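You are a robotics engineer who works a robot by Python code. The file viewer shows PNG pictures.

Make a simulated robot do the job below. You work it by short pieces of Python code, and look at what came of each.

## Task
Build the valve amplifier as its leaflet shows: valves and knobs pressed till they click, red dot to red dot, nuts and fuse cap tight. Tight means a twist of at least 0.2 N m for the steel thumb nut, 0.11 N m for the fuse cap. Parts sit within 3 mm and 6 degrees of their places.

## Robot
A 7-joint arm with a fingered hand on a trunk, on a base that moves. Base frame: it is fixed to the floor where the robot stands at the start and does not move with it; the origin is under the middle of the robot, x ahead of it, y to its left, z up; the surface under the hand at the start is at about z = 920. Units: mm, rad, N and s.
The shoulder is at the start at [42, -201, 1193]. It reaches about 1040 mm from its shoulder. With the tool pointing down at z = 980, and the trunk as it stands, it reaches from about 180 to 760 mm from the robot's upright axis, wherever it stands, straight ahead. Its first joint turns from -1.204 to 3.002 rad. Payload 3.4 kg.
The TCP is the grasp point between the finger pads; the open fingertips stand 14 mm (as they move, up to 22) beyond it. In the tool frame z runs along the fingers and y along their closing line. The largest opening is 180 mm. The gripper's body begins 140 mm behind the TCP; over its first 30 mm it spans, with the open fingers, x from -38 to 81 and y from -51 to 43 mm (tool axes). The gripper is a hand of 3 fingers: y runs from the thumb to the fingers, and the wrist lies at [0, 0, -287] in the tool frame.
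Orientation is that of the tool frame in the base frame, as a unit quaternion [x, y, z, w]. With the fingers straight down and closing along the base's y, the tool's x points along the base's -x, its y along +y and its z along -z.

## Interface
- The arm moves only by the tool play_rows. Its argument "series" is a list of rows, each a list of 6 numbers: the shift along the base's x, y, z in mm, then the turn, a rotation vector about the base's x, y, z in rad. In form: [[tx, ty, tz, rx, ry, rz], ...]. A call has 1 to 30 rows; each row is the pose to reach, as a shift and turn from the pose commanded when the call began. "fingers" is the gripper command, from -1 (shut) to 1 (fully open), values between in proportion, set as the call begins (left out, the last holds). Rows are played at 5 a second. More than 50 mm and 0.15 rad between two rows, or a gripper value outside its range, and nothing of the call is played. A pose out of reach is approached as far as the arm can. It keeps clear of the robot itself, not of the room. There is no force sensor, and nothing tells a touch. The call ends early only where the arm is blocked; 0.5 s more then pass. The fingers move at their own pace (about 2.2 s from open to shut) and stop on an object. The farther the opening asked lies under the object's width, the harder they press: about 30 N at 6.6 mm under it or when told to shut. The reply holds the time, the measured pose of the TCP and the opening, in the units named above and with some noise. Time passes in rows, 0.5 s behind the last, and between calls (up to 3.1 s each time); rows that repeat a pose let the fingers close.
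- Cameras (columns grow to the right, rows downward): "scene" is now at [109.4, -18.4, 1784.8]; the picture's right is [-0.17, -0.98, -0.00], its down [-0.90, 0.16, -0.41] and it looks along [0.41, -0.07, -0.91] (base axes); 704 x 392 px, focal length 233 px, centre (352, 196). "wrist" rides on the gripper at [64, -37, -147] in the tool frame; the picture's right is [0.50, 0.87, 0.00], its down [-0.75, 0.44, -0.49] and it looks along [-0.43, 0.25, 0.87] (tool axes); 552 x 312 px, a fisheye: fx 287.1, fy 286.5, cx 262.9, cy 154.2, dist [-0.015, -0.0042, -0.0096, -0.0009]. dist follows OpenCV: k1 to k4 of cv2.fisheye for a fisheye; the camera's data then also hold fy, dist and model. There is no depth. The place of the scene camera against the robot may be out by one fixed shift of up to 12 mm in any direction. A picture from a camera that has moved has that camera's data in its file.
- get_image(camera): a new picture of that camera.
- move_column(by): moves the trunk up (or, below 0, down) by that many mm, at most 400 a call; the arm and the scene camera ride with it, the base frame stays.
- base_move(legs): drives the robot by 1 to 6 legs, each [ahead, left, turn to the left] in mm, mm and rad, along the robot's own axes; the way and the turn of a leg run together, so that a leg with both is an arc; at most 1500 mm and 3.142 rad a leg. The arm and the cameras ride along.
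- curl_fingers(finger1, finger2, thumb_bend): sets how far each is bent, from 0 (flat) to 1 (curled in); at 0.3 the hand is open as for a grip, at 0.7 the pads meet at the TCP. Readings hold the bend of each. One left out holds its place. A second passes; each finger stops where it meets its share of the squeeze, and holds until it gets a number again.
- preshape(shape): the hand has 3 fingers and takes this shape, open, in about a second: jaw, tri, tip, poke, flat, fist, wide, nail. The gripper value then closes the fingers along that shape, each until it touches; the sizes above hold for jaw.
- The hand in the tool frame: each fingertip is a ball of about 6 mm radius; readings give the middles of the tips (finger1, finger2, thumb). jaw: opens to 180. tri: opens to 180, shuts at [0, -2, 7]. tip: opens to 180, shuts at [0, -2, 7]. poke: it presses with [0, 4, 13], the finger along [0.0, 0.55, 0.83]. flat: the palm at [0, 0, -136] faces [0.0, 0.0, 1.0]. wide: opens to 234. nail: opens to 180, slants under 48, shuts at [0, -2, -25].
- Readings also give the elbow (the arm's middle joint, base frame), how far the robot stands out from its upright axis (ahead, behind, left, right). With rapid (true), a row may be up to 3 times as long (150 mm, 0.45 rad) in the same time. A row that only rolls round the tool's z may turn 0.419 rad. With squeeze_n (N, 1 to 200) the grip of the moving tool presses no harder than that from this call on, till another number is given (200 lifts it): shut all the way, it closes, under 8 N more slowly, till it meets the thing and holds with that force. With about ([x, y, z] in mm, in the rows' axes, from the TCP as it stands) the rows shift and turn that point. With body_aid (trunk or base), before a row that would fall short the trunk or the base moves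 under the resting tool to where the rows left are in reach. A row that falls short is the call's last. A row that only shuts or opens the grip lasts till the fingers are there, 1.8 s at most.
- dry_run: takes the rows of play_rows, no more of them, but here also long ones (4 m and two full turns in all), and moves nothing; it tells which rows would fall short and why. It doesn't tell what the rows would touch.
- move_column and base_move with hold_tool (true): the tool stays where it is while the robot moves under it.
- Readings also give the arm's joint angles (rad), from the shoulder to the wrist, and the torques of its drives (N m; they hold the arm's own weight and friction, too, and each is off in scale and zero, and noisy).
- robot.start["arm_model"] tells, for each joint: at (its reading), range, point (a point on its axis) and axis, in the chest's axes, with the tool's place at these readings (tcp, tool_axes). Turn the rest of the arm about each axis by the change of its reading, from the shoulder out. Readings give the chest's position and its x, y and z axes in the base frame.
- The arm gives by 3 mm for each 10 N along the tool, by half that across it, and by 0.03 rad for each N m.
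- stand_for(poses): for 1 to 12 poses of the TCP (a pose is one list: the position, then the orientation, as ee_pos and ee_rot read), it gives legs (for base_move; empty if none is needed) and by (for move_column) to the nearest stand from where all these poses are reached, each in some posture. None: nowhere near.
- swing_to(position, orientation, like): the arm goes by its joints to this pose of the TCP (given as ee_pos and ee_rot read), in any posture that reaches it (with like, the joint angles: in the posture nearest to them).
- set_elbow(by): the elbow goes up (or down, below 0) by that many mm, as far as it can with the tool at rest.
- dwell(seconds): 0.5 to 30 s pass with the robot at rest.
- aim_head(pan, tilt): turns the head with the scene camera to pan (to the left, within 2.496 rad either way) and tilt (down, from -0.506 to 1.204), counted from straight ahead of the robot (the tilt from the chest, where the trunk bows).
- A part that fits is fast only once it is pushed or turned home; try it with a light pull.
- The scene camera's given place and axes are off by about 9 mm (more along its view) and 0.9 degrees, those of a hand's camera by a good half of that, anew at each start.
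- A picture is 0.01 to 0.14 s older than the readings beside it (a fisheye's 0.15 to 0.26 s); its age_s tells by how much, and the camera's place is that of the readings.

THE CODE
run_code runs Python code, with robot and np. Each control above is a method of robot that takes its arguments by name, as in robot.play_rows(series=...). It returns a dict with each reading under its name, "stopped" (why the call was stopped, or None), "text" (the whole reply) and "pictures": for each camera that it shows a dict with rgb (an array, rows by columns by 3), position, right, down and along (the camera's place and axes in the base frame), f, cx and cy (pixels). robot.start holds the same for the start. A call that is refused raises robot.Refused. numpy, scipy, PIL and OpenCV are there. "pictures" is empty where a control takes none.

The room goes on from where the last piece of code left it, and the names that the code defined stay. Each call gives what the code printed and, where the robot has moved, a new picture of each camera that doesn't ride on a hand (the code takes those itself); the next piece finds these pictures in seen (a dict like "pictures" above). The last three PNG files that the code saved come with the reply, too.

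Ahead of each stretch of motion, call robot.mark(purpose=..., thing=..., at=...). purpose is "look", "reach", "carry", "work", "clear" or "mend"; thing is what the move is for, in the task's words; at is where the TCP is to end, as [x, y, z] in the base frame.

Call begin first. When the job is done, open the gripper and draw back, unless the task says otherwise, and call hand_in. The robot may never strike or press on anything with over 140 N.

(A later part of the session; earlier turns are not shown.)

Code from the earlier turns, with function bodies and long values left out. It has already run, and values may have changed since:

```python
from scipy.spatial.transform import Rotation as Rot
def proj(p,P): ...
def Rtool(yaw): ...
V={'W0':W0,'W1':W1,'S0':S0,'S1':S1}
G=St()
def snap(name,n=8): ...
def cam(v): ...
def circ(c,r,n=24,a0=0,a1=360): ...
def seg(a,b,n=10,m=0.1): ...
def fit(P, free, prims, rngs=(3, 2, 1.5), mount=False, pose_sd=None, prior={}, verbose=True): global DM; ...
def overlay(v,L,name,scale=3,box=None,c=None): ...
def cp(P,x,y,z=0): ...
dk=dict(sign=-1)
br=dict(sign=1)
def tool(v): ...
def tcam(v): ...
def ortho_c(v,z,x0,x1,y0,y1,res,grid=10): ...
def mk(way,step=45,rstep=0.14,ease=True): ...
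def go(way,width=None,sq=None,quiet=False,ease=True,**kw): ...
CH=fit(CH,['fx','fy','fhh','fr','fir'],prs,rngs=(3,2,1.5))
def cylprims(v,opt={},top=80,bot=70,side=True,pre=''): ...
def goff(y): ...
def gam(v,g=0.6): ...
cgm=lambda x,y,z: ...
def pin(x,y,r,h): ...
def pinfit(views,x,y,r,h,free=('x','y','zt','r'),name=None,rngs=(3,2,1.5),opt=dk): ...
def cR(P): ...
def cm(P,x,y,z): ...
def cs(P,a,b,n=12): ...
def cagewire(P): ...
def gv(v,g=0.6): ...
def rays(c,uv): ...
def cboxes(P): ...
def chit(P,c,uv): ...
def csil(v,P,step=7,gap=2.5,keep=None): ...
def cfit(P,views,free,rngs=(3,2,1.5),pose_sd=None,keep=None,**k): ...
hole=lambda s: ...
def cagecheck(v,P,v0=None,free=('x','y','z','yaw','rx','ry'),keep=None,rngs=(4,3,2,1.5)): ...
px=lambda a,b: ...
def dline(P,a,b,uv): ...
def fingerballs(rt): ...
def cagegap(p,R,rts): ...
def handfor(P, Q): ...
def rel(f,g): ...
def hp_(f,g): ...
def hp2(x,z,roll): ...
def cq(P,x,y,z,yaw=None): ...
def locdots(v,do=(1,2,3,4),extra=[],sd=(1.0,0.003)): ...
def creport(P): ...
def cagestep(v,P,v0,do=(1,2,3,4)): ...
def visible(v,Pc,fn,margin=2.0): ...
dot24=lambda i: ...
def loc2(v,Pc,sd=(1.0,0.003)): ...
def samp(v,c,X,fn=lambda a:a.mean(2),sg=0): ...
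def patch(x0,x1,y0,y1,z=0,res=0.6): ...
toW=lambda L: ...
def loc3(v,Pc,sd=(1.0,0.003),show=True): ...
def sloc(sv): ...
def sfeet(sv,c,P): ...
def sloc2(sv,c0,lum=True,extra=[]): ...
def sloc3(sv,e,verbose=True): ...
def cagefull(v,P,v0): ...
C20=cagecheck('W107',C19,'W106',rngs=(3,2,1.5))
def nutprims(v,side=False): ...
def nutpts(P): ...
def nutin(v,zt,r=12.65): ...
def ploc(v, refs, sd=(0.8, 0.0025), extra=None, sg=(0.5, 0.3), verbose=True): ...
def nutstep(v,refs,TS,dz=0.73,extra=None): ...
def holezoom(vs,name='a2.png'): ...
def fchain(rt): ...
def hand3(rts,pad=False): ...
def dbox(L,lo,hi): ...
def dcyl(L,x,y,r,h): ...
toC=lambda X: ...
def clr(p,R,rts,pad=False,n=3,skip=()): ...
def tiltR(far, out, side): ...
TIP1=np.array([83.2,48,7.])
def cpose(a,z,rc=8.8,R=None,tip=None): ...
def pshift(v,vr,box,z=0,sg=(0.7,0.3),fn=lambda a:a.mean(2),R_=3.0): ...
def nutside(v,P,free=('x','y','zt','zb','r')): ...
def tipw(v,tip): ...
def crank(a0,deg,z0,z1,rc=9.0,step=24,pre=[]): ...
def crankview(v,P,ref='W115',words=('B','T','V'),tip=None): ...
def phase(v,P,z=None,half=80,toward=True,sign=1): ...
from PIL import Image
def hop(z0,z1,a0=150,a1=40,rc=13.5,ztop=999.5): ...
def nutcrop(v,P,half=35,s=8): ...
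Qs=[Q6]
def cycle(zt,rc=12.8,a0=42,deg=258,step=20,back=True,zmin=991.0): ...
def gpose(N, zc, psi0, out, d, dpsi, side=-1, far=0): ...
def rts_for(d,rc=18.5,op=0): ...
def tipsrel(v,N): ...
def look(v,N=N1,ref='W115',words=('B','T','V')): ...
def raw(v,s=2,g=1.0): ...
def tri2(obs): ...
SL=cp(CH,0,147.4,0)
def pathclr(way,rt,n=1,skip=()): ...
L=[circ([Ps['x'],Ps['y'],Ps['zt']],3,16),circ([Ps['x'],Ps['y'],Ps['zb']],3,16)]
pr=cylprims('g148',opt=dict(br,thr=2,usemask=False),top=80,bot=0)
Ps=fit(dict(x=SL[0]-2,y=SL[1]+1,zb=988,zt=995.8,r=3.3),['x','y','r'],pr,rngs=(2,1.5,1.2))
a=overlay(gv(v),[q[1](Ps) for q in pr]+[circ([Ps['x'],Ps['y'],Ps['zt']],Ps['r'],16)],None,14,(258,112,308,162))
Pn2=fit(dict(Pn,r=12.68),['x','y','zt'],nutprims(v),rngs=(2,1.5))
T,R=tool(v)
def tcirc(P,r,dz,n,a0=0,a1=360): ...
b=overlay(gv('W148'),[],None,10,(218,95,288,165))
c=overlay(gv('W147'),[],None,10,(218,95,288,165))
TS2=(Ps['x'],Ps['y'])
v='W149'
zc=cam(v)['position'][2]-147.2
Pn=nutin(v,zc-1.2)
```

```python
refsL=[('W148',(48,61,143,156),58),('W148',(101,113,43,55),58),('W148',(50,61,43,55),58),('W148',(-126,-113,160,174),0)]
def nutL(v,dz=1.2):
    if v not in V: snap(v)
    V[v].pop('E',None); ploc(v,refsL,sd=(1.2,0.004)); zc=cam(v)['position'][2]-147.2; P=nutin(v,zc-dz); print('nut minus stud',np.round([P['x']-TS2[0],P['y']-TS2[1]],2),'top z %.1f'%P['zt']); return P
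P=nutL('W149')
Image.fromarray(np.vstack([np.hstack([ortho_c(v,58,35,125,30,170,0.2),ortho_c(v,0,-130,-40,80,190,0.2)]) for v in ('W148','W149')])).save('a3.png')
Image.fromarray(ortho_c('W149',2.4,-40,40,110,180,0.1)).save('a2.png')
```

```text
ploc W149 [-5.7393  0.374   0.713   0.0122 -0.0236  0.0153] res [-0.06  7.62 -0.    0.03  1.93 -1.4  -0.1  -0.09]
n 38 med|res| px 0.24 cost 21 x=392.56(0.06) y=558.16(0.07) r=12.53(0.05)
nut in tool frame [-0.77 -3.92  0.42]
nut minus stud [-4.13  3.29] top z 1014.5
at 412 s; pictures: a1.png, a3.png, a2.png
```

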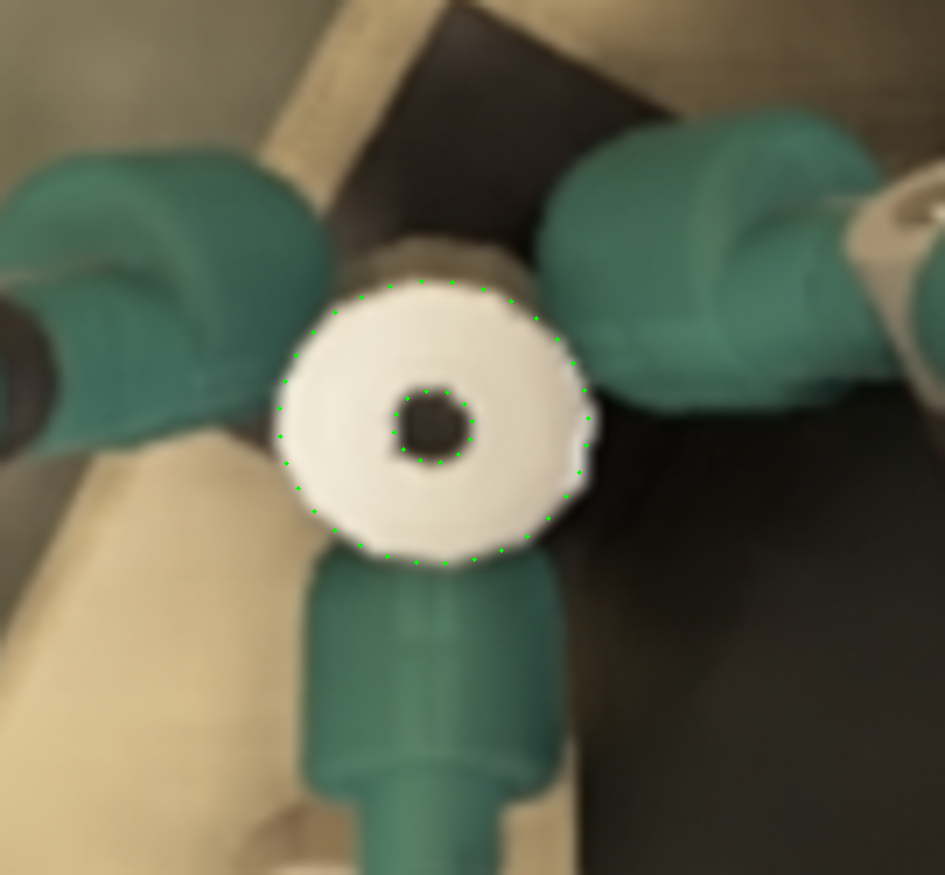

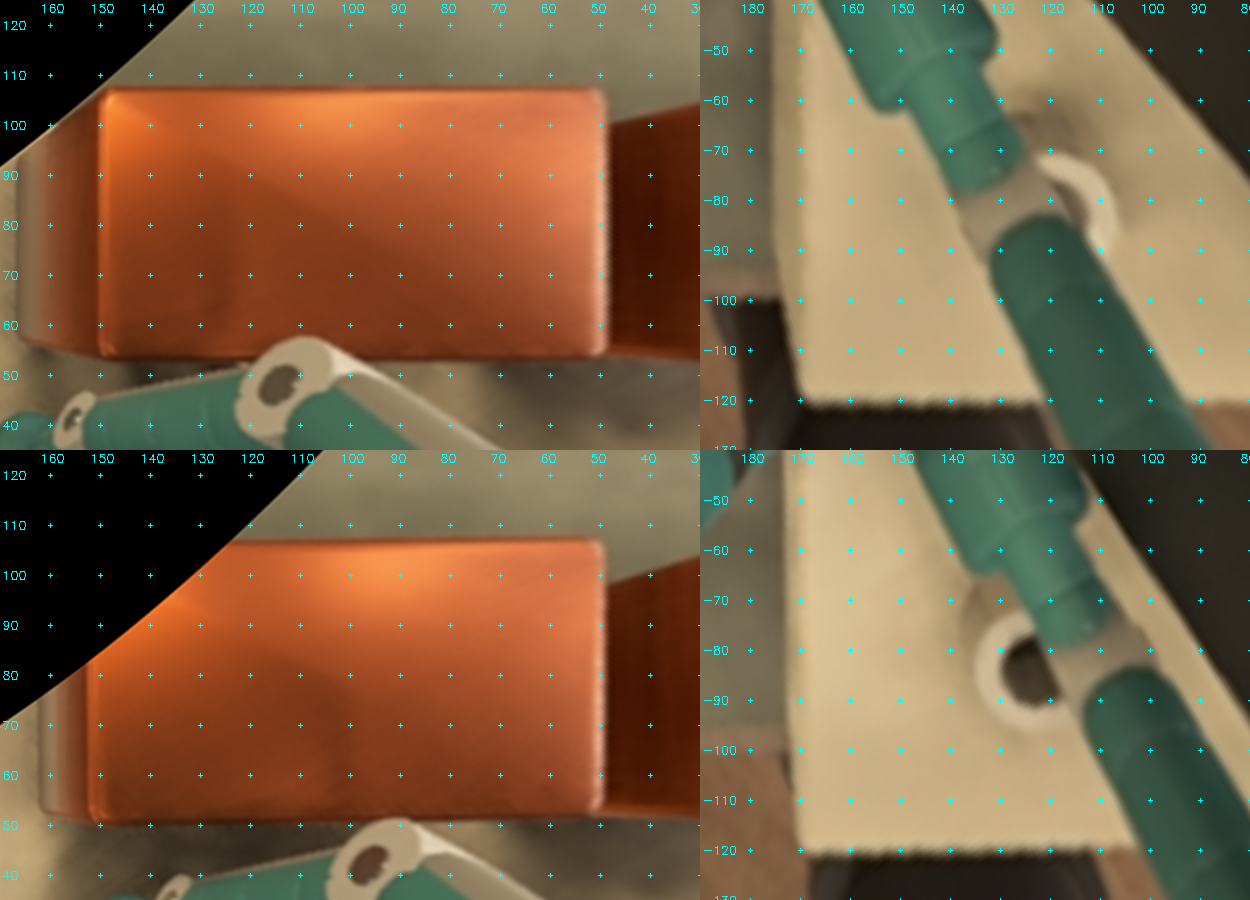

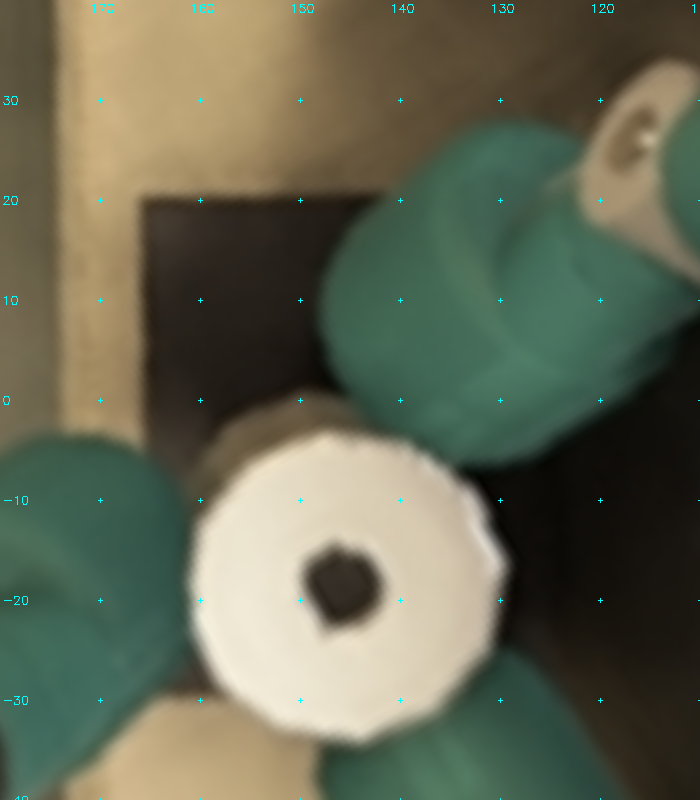

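```python
for v in ('W148','W149'): V[v].pop('E',None)
print({k:round(float(x),2) for k,x in C20.items()})
def ex(key,y0,y1,z,n=10): return lambda P:seg(cp(CH,P[key],y0,z),cp(CH,P[key],y1,z),n)
def ey(key,x0,x1,z,n=10): return lambda P:seg(cp(CH,x0,P[key],z),cp(CH,x1,P[key],z),n)
def ez(kx,ky,z0,z1,n=10): return lambda P:seg(cp(CH,P[kx],P[ky],z0),cp(CH,P[kx],P[ky],z1),n)
EL=dict(cn=54.0,cf=108.0,cr=49.0,cl=150.3,hf=-119.8,fn=-24.7,ff=24.7,fe=163.0,wy=122.1,x=TS2[0],y=TS2[1],r=3.5,zb=988,zt=995.8)
o=dict(thr=3)
def eprims(v,first=False):
    L=[(v,ex('cn',128,147,58),o),(v,ex('cn',53,75,58),o),(v,ex('cf',55,110,58),o),(v,ey('cr',58,97,58),o),(v,ex('hf',138,166,0),o),(v,ez('fn','wy',45,115),o)]
    if first: L+=[(v,ex('fn',125,145,2.4),o),(v,ey('wy',-22,5,2.4),dict(thr=1.5)),(v,ez('fn','wy',5,45),o)]
    else: L+=[(v,ex('ff',146,161,2.4),o),(v,ey('fe',4,22,2.4),o),(v,ex('fn',155,161,2.4,5),o)]
    return L
V['g148']=dict(V['W148'],rgb=gam('W148',0.6))
pr=eprims('g148',True)+cylprims('g148',opt=dict(br,thr=2,usemask=False),top=80,bot=0)+eprims('W149')
fr=['cn','cf','cr','hf','fn','ff','fe','wy','x','y','r']
EL2=fit(EL,fr,pr,rngs=(4,3,2,1.5),pose_sd=(1.2,0.004),prior=dict(cn=1,cf=1,cr=1,hf=.7,fn=.6,ff=.6,fe=.6,wy=.6))
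for v in ('g148','W149'): V[v]['E']=G.last[1][v]
V['W148']['E']=V['g148']['E']
TS2=(EL2['x'],EL2['y']); print(toC(np.array([[*TS2,995.8]])))
v='W149'; zc=cam(v)['position'][2]-147.2; P=nutin(v,zc-1.2); print('nut minus stud',np.round([P['x']-TS2[0],P['y']-TS2[1]],2),'top z %.1f'%P['zt'])
Image.fromarray(np.vstack([overlay(v,[q[1](EL2) for q in pr if q[0]==v],None,2) for v in ('g148','W149')])).save('a2.png')
```

```text
{'x': 411.59, 'y': 406.79, 'z': 980.47, 'yaw': 5.13, 'rx': -0.15, 'ry': 0.2, 'w': 24.73, 'L': 122.08, 't': 2.26, 'H': 120.89, 'rh': 12.75, 'rt': 2.57, 'bx': 8.88, 'bw': 3.02, 'zb1': 77.52, 'zb2': 42.38, 'bs': 1.65, 'fl': 163.24, 'ft': 2.41, 'hp': 147.4, 'hr': 3.6, 'bt': 1.62, 'hx': 0.0}
n 203 med|res| px 0.10 cost 56 cn=54.96(0.59) cf=108.07(0.72) cr=47.73(0.79) hf=-119.40(0.71) fn=-25.69(0.55) ff=23.56(0.55) fe=163.14(0.44) wy=122.48(0.46) x=398.71(0.55) y=555.34(0.45) r=3.56(0.06)
W149 [ 1.5988 -0.8861 -1.9834  0.0007 -0.0023 -0.0012]
g148 [ 3.3679  0.2346 -0.443  -0.0033  0.0036 -0.0127]
[[  0.67333273 148.74364983  17.03231144]]
n 35 med|res| px 0.24 cost 17 x=395.52(0.06) y=555.73(0.07) r=12.75(0.05)
nut in tool frame [ 1.96 -1.24  3.11]
nut minus stud [-3.19  0.39] top z 1011.8
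at 412 s; pictures: a1.png, a2.png
```

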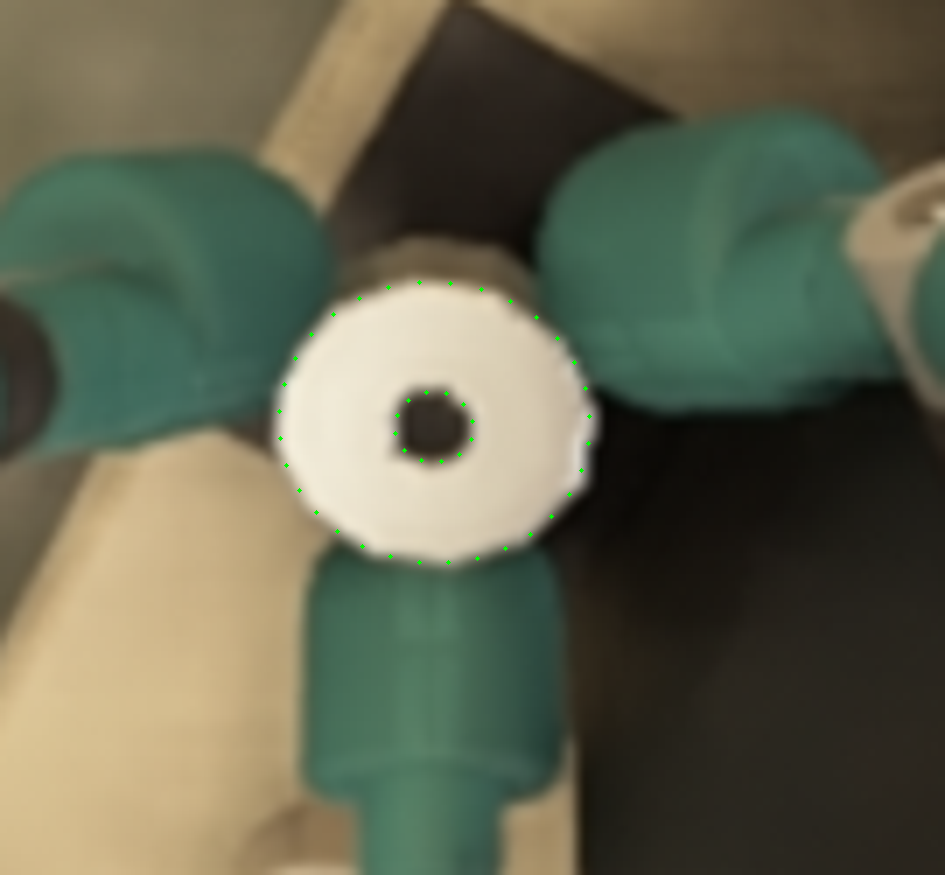

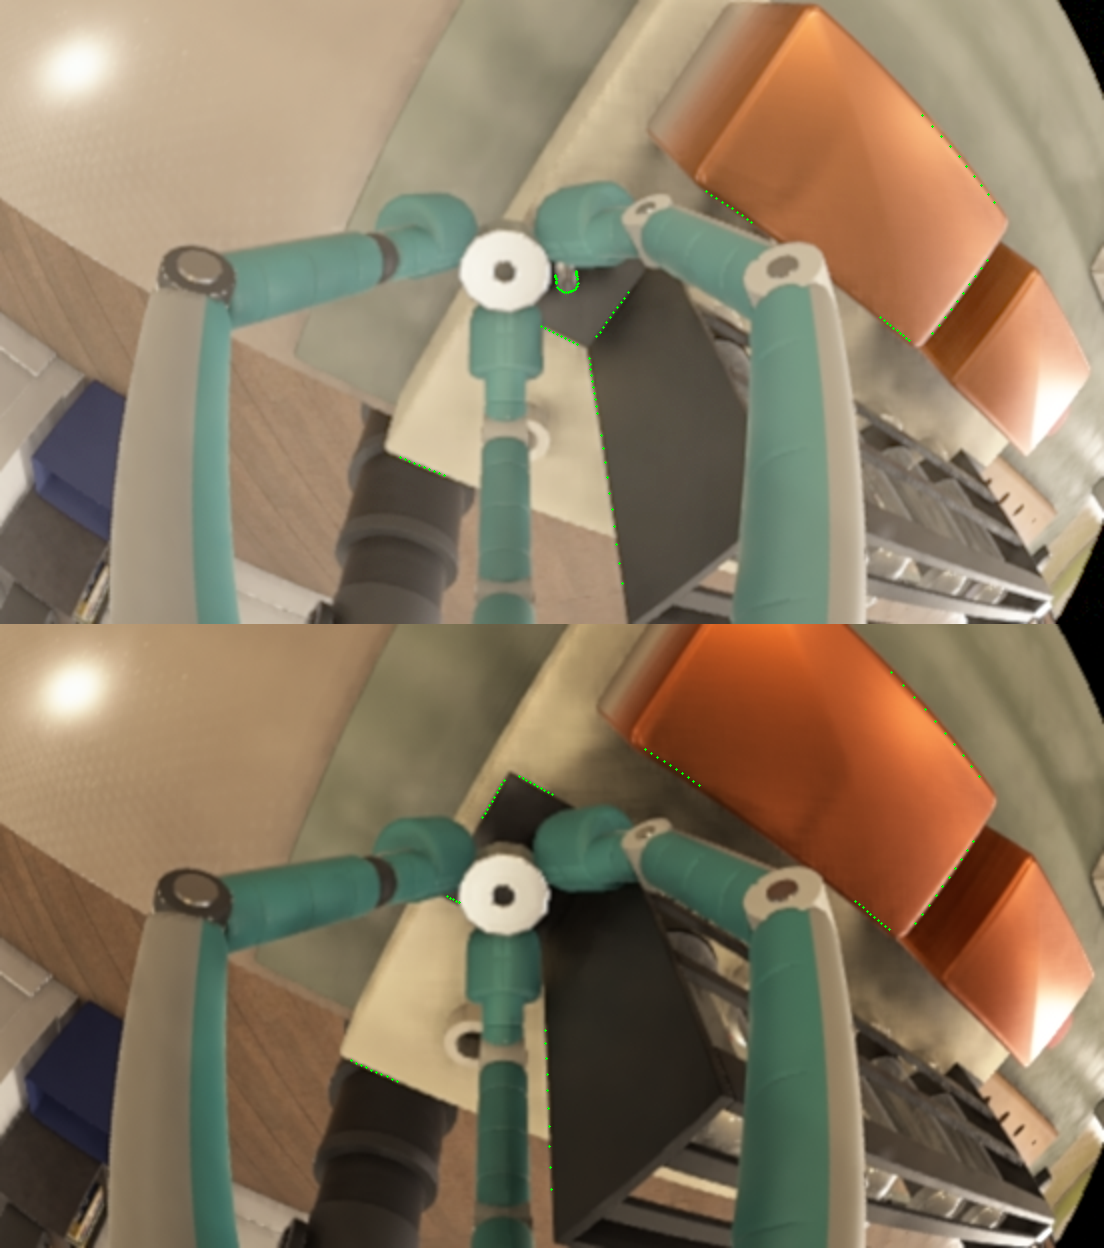

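```python
for v in ('W110','W111','W112','W113'): print(v,tool(v)[0].round(1),V[v].get('E'))
v='W110'; V['g110']=dict(V[v],rgb=gam(v,0.6))
pr=cylprims('g110',opt=dict(br,thr=2,usemask=False),top=80,bot=0)
Pr=fit(dict(x=424.5,y=259.8,zb=988,zt=995.8,r=3.3),['x','y','r'],pr,rngs=(2,1.5,1.2)); print(Pr['x']-424.8,Pr['y']-259.6)
a=overlay('g110',[q[1](Pr) for q in pr]+[circ([Pr['x'],Pr['y'],Pr['zt']],Pr['r'],16)],None,14,(258,112,308,162))
b=overlay('g148',[circ([EL2['x'],EL2['y'],EL2['zt']],EL2['r'],16)],None,14,(258,112,308,162))
Image.fromarray(np.hstack([a,b])).save('a1.png')
# the seated right nut from near-top views
for v in ('W132','W134','W136','W141','W144'):
    Q=fit(dict(Qs[-1],zt=995.7,rh=3.3),['x','y','r'],[(v,lambda P:circ([P['x'],P['y'],P['zt']],P['r'],32),{})],rngs=(2,1.5,1.2))
# foot edges in W110
for v in ('W110','W144'):
    F=fit(dict(fn=-24.7,ff=24.7,fe=-163.2),['fn','ff','fe'],[(v,ex('fn',-161,-125,2.4),o),(v,ex('ff',-161,-125,2.4),o),(v,ey('fe',-22,22,2.4),o)],rngs=(3,2,1.5))
print(toC(np.array([[424.8,259.6,995]])))
```

```text
W110 [ 426.4  236.5 1018. ] [-0.02293614  0.4297097   0.03035156 -0.00002288  0.00008758  0.00170964]
W111 [ 425.3  257.8 1013.9] [ 0.11454318 -0.19288609 -0.18317255 -0.00125658 -0.00119789  0.00104029]
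W112 [ 422.5  258.  1005. ] [ 0.07723066  0.95649998 -0.06954058  0.00128982 -0.00014812  0.0072655 ]
W113 [ 424.6  258.8 1001. ] [ 0.56155857  0.12403486  0.23832329  0.00072379 -0.00064437 -0.00073503]
n 32 med|res| px 0.22 cost 16 x=424.34(0.11) y=259.20(0.09) r=2.60(0.09)
-0.46471834302462867 -0.396871412007215
n 31 med|res| px 0.19 cost 13 x=424.38(0.07) y=259.82(0.07) r=12.93(0.05)
n 30 med|res| px 0.19 cost 12 x=424.51(0.06) y=259.84(0.07) r=12.90(0.05)
n 31 med|res| px 0.17 cost 13 x=424.69(0.06) y=259.90(0.06) r=12.91(0.05)
n 28 med|res| px 0.21 cost 8 x=424.35(0.07) y=259.93(0.07) r=12.83(0.05)
n 31 med|res| px 0.15 cost 24 x=424.08(0.09) y=259.54(0.08) r=12.96(0.06)
n 13 med|res| px 0.57 cost 17 fn=-27.13(0.20) ff=25.31(0.12) fe=-164.45(0.44)
n 17 med|res| px 0.04 cost 1 fn=-23.71(0.24) ff=25.17(0.09) fe=-165.10(0.10)
[[   0.83735707 -148.14631331   16.23231144]]
at 412 s; pictures: a1.png
```

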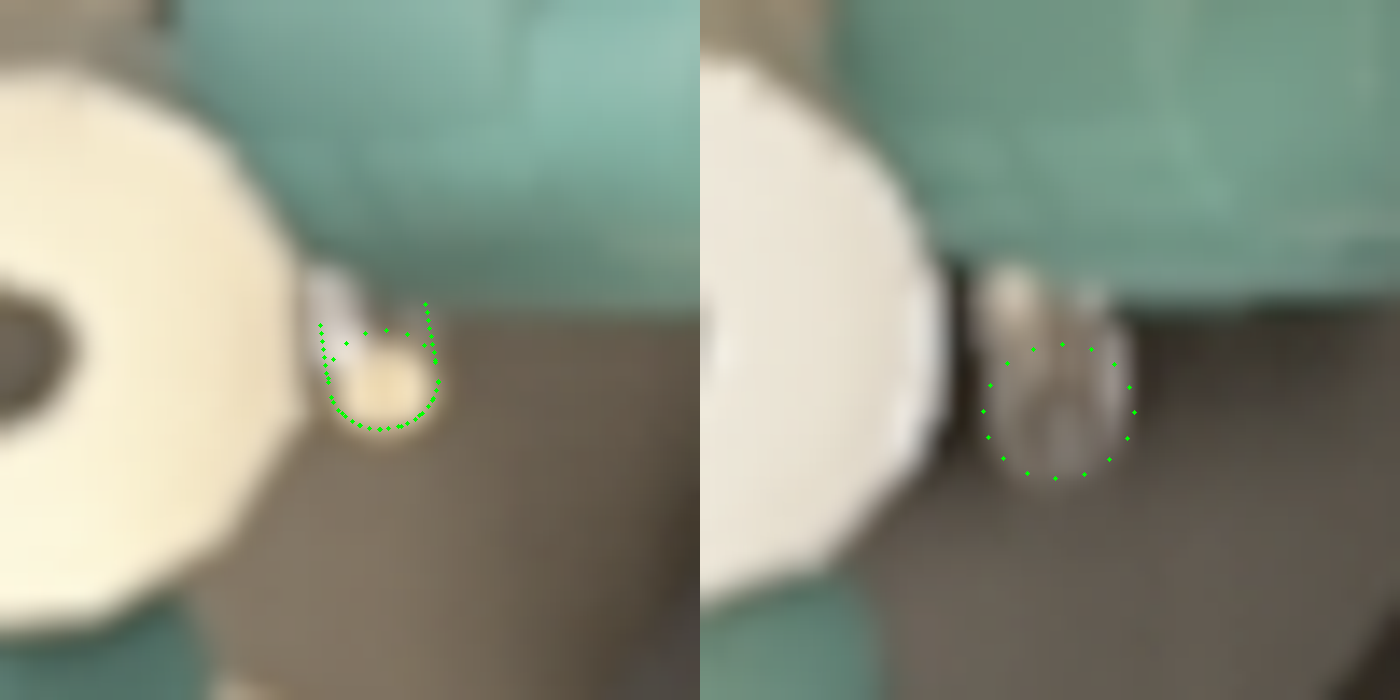

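```python
TS2=(397.7,554.5)
def nutL(v,dz=1.2):
    if v not in V: snap(v)
    V[v].pop('E',None); fit(EL2,[],eprims(v),rngs=(4,3,2,1.5),pose_sd=(1.5,0.003)); V[v]['E']=G.last[1][v]
    zc=cam(v)['position'][2]-147.2; P=nutin(v,zc-dz); print('nut minus stud',np.round([P['x']-TS2[0],P['y']-TS2[1]],2),'top z %.1f'%P['zt']); return P
P=nutL('W149')
r=go([(G.p+[2.0,-1.0,0],G.R)]); print(r['fingertips'])
P=nutL('W150')
```

```text
n 82 med|res| px 0.07 cost 20 
W149 [ 1.6097 -0.8728 -1.9968  0.0006 -0.0023 -0.0012]
n 35 med|res| px 0.24 cost 17 x=395.52(0.06) y=555.73(0.07) r=12.75(0.05)
nut in tool frame [ 1.96 -1.23  3.12]
nut minus stud [-2.18  1.23] top z 1011.8
t 413.1 pos [398.7, 553.6, 1013.1] err [ 1.8  0.9 -0.9] yaw -174.8 tilt [-0.01  0.23] w 25.7 bend [0.66, 0.67, 0.64] q [ 1.71  0.3  -1.57  1.82 -1.46  1.57 -0.08] elb [434.1, 203.2, 1300.2]  
[[15.9, 7.0, 5.7], [-12.9, 6.8, 6.2], [-0.1, -17.4, 5.9]]
n 83 med|res| px 0.09 cost 21 
W150 [ 1.0641  0.7007 -0.4095 -0.0027 -0.0023  0.0004]
n 35 med|res| px 0.25 cost 18 x=397.57(0.06) y=555.39(0.07) r=12.76(0.05)
nut in tool frame [ 1.61 -2.29  1.46]
nut minus stud [-0.13  0.89] top z 1012.0
at 413 s; pictures: scene, a1.png
```

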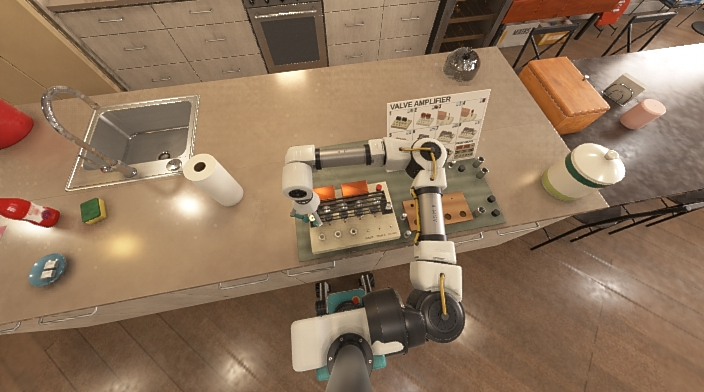

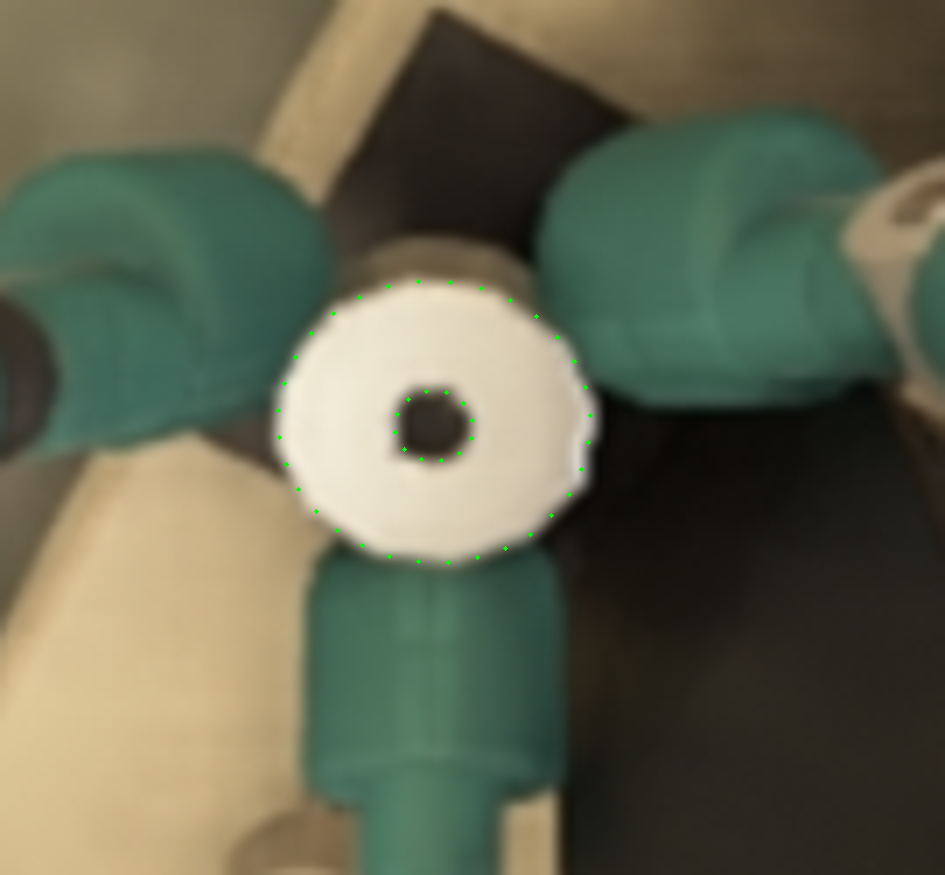

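```python
r0=G.r
r=go([(G.p+[0,-0.8,-0.7],G.R),(G.p+[0,-0.8,-7.0],G.R,1.6)]); print(r['fingertips'],r['joint torques'],r0['joint torques'])
P=nutL('W151')
```

```text
t 414.5 pos [398.4, 552.8, 1009.9] err [1.5 0.9 2.9] yaw -175.0 tilt [0.21 0.35] w 26.1 bend [0.66, 0.67, 0.64] q [ 1.71  0.3  -1.58  1.82 -1.47  1.57 -0.08] elb [432.9, 198.9, 1292.8]  
[[14.2, 5.5, 6.1], [-13.3, 5.0, 6.1], [-0.1, -17.4, 5.9]] [22.75, -0.07, 4.52, -1.93, 0.24, 0.16, 0.07] [26.96, -0.2, 7.23, -1.32, 0.54, 0.06, 0.14]
n 82 med|res| px 0.07 cost 22 
W151 [ 0.0889 -0.56    0.6387 -0.0035 -0.0027 -0.0033]
n 39 med|res| px 0.22 cost 12 x=398.17(0.05) y=553.70(0.06) r=12.97(0.05)
nut in tool frame [ 0.37 -1.33  0.25]
nut minus stud [ 0.47 -0.8 ] top z 1009.1
at 415 s; pictures: scene, a1.png
```

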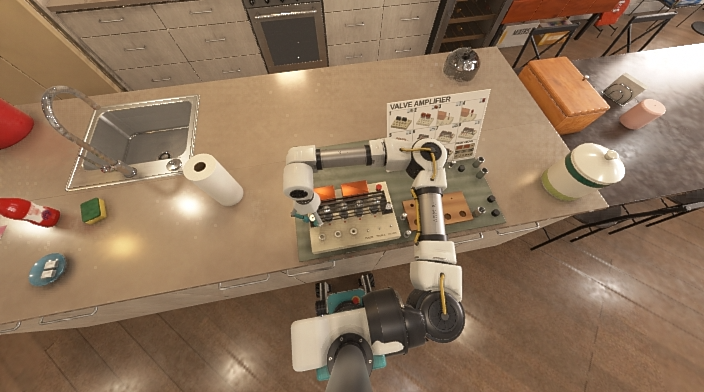

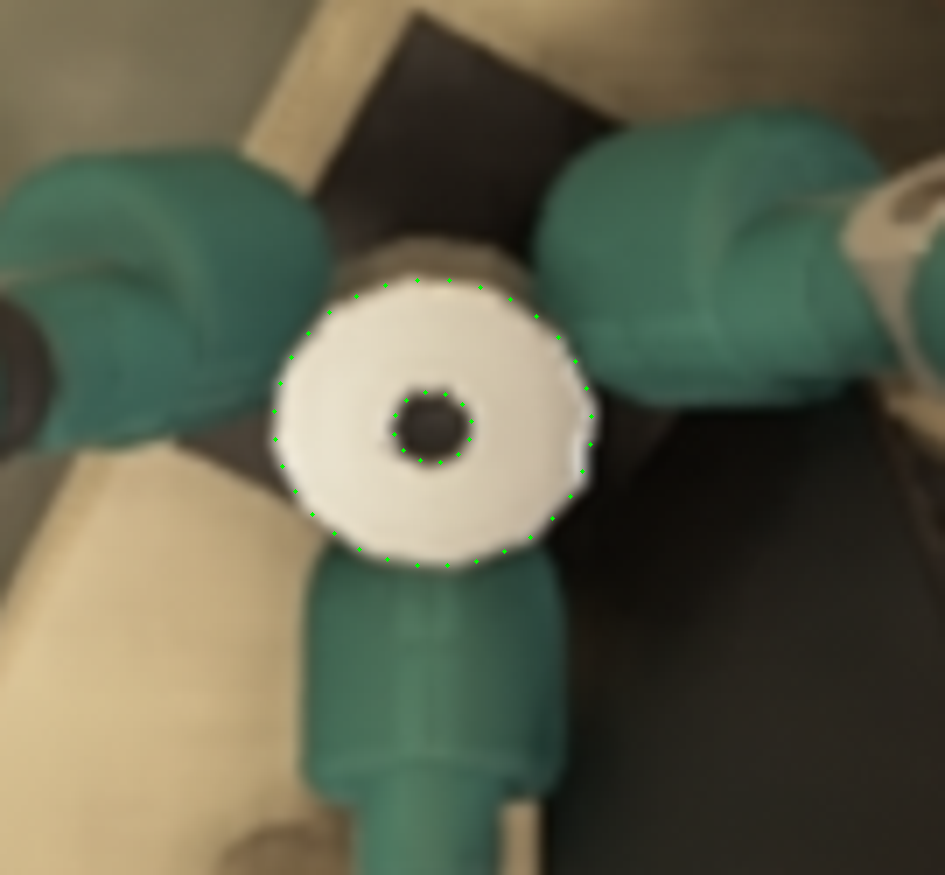

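```python
def nutaxis(v):
    tc=tcam(v); V['t_']=dict(V[v]); c=cam(v); zc=c['position'][2]-147.2
    P=fit(dict(x=tool(v)[0][0],y=tool(v)[0][1],zt=zc-1.2,r=12.7,rh=3.2),['x','y','zt'],nutprims(v),rngs=(8,4,2,1.5),verbose=False)
    a0=np.degrees(np.arctan2(*(c['position'][:2]-[P['x'],P['y']])[::-1]))
    pr=[(v,lambda Q:circ([Q['x'],Q['y'],P['zt']-9.6],12.7,20,a0-32,a0+32),dict(thr=2,usemask=False))]
    Q=fit(P,['x','y'],pr,rngs=(2,1.5,1.2),verbose=False); d=np.array([Q['x']-P['x'],Q['y']-P['y']]); u=np.array([np.cos(np.radians(a0)),np.sin(np.radians(a0))])
    print(v,'top',np.round([P['x'],P['y'],P['zt']],2),'bottom offset along/left of cam dir',np.round([d@u,d@[-u[1],u[0]]],2))
    m=proj(c,np.array([[P['x'],P['y'],P['zt']]]))[0].astype(int)
    return overlay(gv(v),[pr[0][1](Q),circ([P['x'],P['y'],P['zt']],12.7,24)],None,7,(m[0]-33,m[1]-35,m[0]+33,m[1]+25))
ims=[nutaxis(v) for v in ('W147','W148','W150','W151','W111','W112')]
Image.fromarray(np.vstack([np.hstack(ims[:3]),np.hstack(ims[3:])])).save('a1.png')
```

```text
W147 top [ 503.34 -167.71  941.58] bottom offset along/left of cam dir [ 0.18 -0.05]
W148 top [ 399.64  579.6  1017.67] bottom offset along/left of cam dir [-0.2  0. ]
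W150 top [ 397.85  555.55 1012.7 ] bottom offset along/left of cam dir [0.21 0.08]
W151 top [ 399.39  554.39 1012.01] bottom offset along/left of cam dir [-0.05  0.16]
W111 top [ 424.68  258.63 1011.85] bottom offset along/left of cam dir [0.3  0.51]
W112 top [ 421.88  260.29 1003.38] bottom offset along/left of cam dir [0.47 0.3 ]
at 415 s; pictures: a1.png
```

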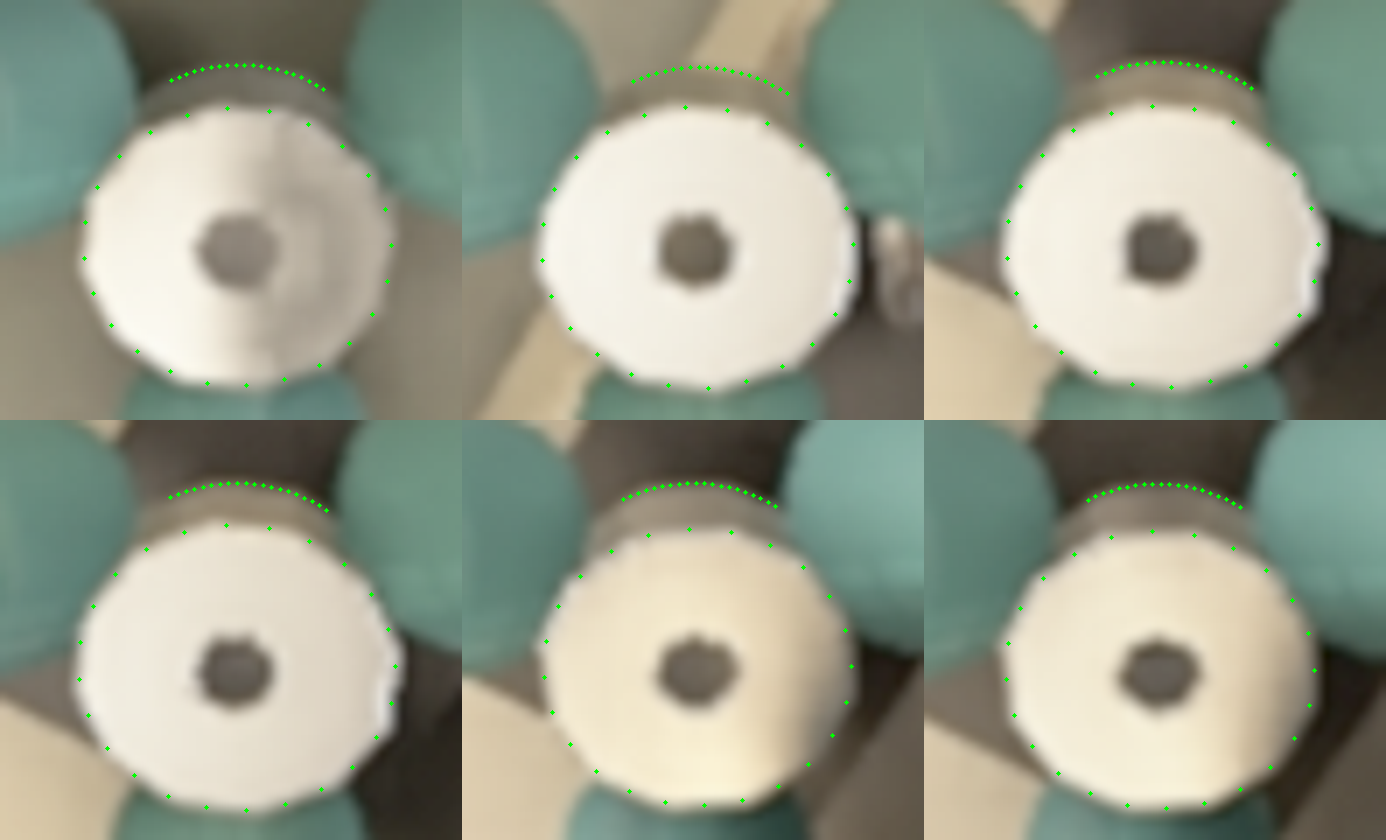

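```python
p0=G.p.copy()
r=go([(p0+[-0.3,0.1,1.2],G.R),(p0+[-1.0,0.4,1.2],G.R),(p0+[-1.8,0.6,1.0],G.R),(p0+[-1.9,0.6,0.5],G.R),(p0+[-1.7,0.6,0.0],G.R)],ease=False); print(r['fingertips'],r['joint torques'])
P=nutL('W152'); nutaxis('W152');
```

```text
t 415.8 pos [396.7, 553.5, 1007.8] err [1.5 1.  0.8] yaw -175.1 tilt [0.1  0.23] w 26.0 bend [0.66, 0.67, 0.64] q [ 1.71  0.3  -1.58  1.82 -1.47  1.57 -0.07] elb [434.0, 202.1, 1297.9]  
[[14.2, 5.5, 6.1], [-13.4, 6.4, 5.3], [-0.1, -17.4, 5.9]] [25.64, -1.37, 6.54, -0.74, 0.59, -0.59, 0.2]
n 83 med|res| px 0.10 cost 30 
W152 [ 0.3567 -0.5795 -0.8031 -0.0019 -0.0023 -0.0002]
n 38 med|res| px 0.32 cost 18 x=396.72(0.06) y=553.97(0.06) r=12.88(0.05)
nut in tool frame [ 0.89 -1.36  1.87]
nut minus stud [-0.98 -0.53] top z 1007.3
W152 top [ 397.55  554.46 1009.36] bottom offset along/left of cam dir [-0.    0.03]
at 416 s; pictures: scene, a1.png
```

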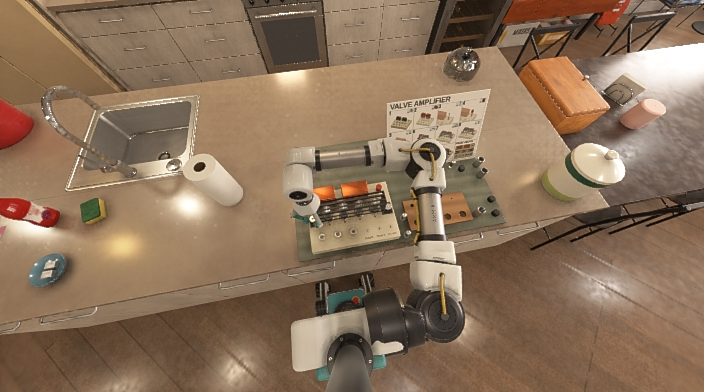

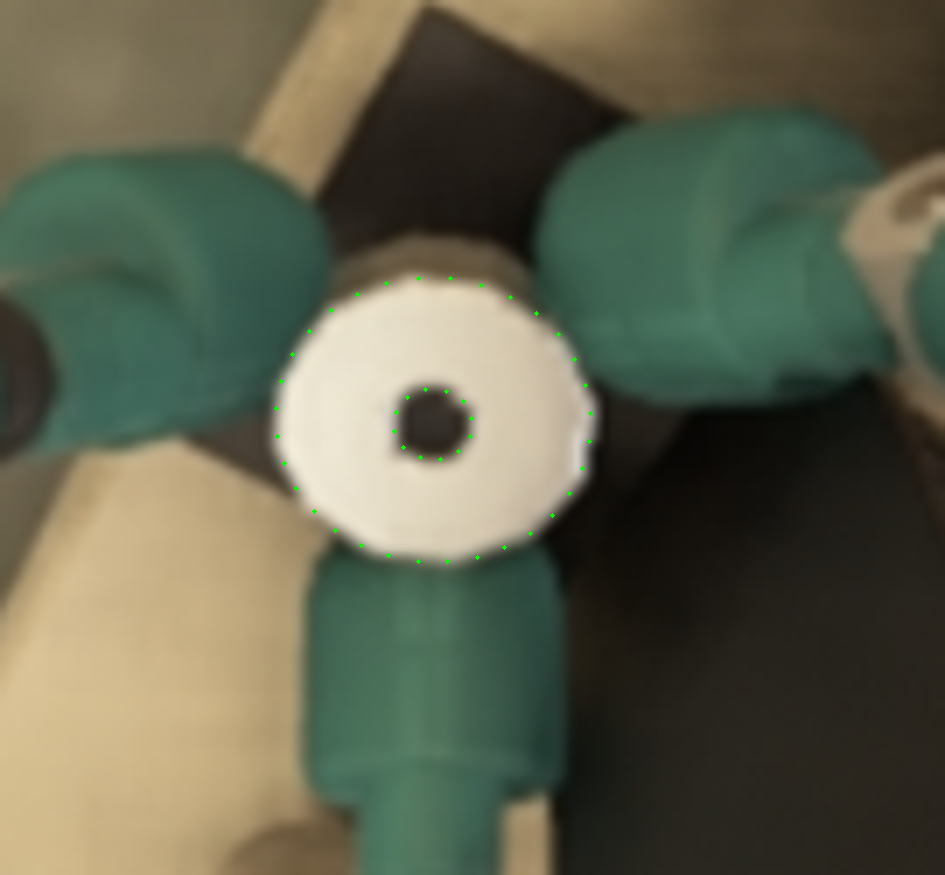

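```python
r=go([(G.p+[0.3,0,-10.3],G.R,2.2)]); print(r['fingertips'],r['joint torques'])
P=nutL('W153',dz=0.2); nutaxis('W153'); Image.fromarray(raw('W153')).save('a2.png')
```

```text
t 417.2 pos [397.6, 553.4, 998.6] err [2.1 0.9 1.9] yaw -175.1 tilt [-0.01  0.23] w 26.2 bend [0.66, 0.67, 0.64] q [ 1.7   0.3  -1.59  1.82 -1.48  1.56 -0.07] elb [435.5, 202.6, 1289.5]  
[[14.2, 5.5, 6.1], [-13.4, 6.4, 5.3], [-0.1, -17.4, 5.9]] [24.6, -0.15, 6.12, -1.38, 0.28, -0.41, 0.16]
n 83 med|res| px 0.09 cost 22 
W153 [ 0.9515 -0.3016 -1.6407 -0.0038 -0.0021  0.0003]
n 36 med|res| px 0.27 cost 24 x=396.60(0.06) y=553.44(0.07) r=12.82(0.05)
nut in tool frame [ 1.46 -1.01  1.78]
nut minus stud [-1.1  -1.06] top z 999.2
W153 top [ 397.26  553.82 1000.77] bottom offset along/left of cam dir [0.03 0.03]
at 417 s; pictures: scene, a1.png, a2.png
```

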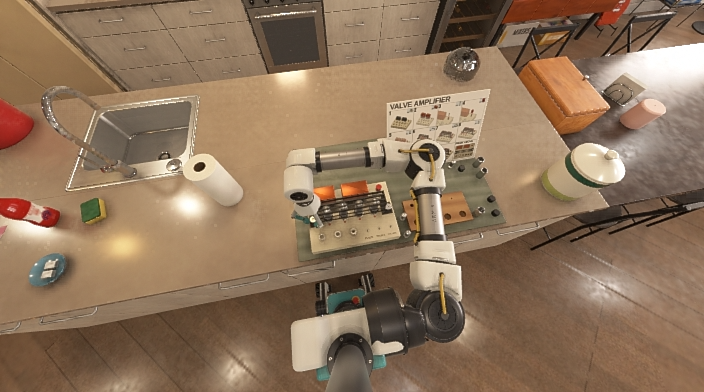

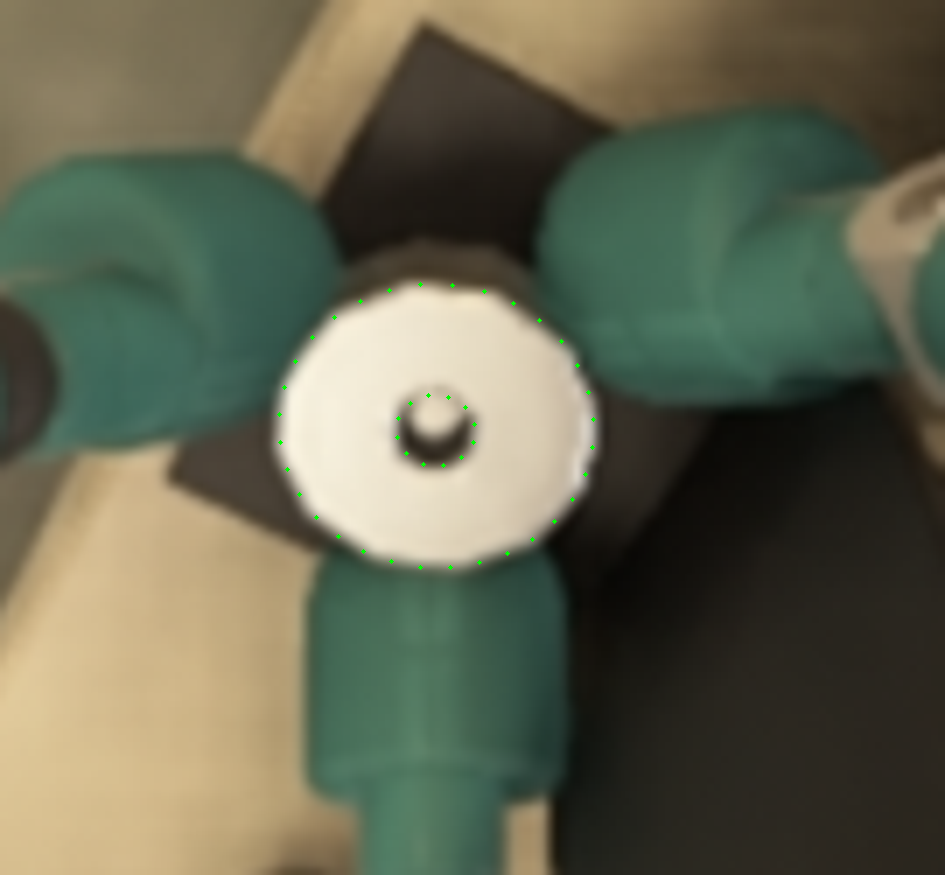

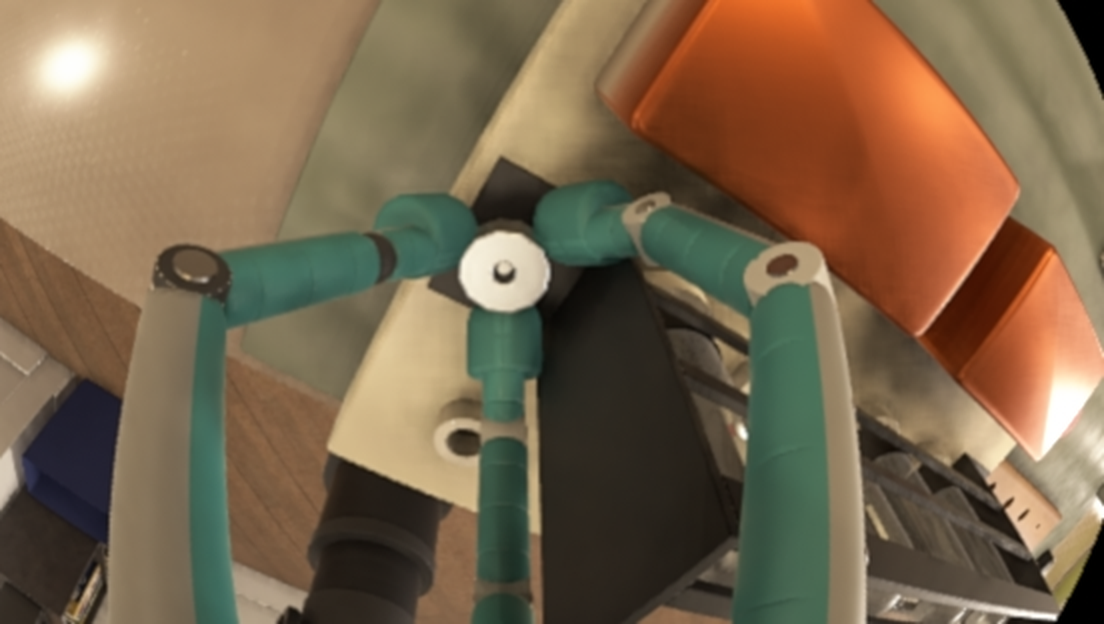

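```python
RC=tiltR(-3,4,+1)*Rtool(185); TIPC=TIP1; NC=np.array([397.7,554.5,0]); offc=np.array([1.6,1.0,0.4])
print([ (a,clr(cpose(a,991,17.5)+offc,RC,(96,96,96),n=1,skip=('feet','chassis'))[0]) for a in range(225,-50,-15)])
print([ (a,clr(cpose(a,995,22)+offc,RC,(96,96,96),n=1,skip=('feet','chassis'))[0]) for a in (222,218,-36,-32)])
def pathclr2(way,r0,r1,delay=0.15,ease=True,skip=('mat',)):
    rows,_,_=mk(way,ease=ease); out=[]
    for i,row in enumerate(rows):
        p=G.p+row[:3]+offc; R=Rot.from_rotvec(row[3:])*G.R; t=0.2*(i+1)+0.3; rt=r0+np.sign(r1-r0)*min(abs(r1-r0),41*max(t-delay,0))
        tp=p+R.apply([rt*0.866,rt*0.5,7])-NC
        print(i,p.round(0),round(rt),tp.round(0),clr(p,R,(rt,)*3,n=2,skip=skip))
p_save=(G.p.copy(),G.R)
G.p=G.p+[-2,3,19]
way=[(cpose(222,1013,19),RC,16),(cpose(218,1003,21.5),RC,10),(cpose(220,994.6,21),RC,8),(cpose(222,994.6,13.2),RC,4)]
pathclr2(way,23,96)
G.p,G.R=p_save
print(robot.dry_run(series=[[*(cpose(222,994.6,13.2)-G.p),0,0,0]])['text'])
```

```text
[(225, ('cage', 6.9)), (210, ('cage', 10.7)), (195, ('cage', 15.1)), (180, ('cage', 19.7)), (165, ('cage', 24.1)), (150, ('cage', 28.2)), (135, ('cage', 31.5)), (120, ('cage', 34.0)), (105, ('cage', 35.4)), (90, ('cage', 35.6)), (75, ('cage', 34.6)), (60, ('cage', 32.5)), (45, ('cage', 29.4)), (30, ('cage', 25.5)), (15, ('cage', 21.2)), (0, ('cage', 16.6)), (-15, ('cage', 12.1)), (-30, ('cage', 8.1)), (-45, ('cage', 4.7))]
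[(222, ('cage', 4.9)), (218, ('cage', 6.1)), (-36, ('cage', 3.7)), (-32, ('cage', 4.9))]
0 [ 381.  560. 1016.] 37 [  17.  -10. 1009.] [('cage', 1.5), ('covL', 13.6)]
1 [ 367.  564. 1015.] 46 [  11.  -10. 1009.] [('cage', -3.8), ('ts2', 10.8)]
2 [ 353.  568. 1014.] 54 [   4.  -10. 1009.] [('cage', -1.2), ('ts2', 13.0)]
3 [ 339.  571. 1014.] 62 [  -3.  -10. 1010.] [('cage', 2.8), ('chassis', 21.5)]
4 [ 325.  575. 1013.] 70 [  -9.   -9. 1010.] [('cage', 5.2), ('feet', 22.8)]
5 [ 310.  579. 1013.] 78 [ -16.   -9. 1011.] [('cage', 7.6), ('feet', 23.7)]
6 [ 296.  583. 1012.] 87 [ -23.   -9. 1012.] [('cage', 10.0), ('feet', 24.7)]
7 [ 295.  582. 1007.] 95 [ -17.  -12. 1008.] [('cage', 7.0), ('feet', 20.3)]
8 [ 294.  582. 1002.] 96 [ -17.  -13. 1003.] [('cage', 6.4), ('feet', 15.4)]
9 [294. 582. 998.] 96 [-17. -13. 999.] [('cage', 6.3), ('feet', 11.2)]
10 [294. 582. 994.] 96 [-16. -14. 995.] [('cage', 6.1), ('feet', 7.0)]
11 [298. 584. 994.] 96 [-13. -11. 995.] [('feet', 7.0), ('cage', 8.1)]
12 [300. 586. 994.] 96 [-10.  -9. 995.] [('feet', 7.0), ('chassis', 9.5)]
13 [301. 586. 994.] 96 [-10.  -9. 995.] [('feet', 7.0), ('chassis', 9.5)]
14 [301. 586. 994.] 96 [-10.  -9. 995.] [('feet', 7.0), ('chassis', 9.5)]
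every row is in reach
fingertips at the last pose, as now bent (base frame): [[316.0, 582.0, 988.0], [288.0, 579.0, 988.0], [299.0, 603.0, 988.0]]
at 417 s; pictures: scene
```

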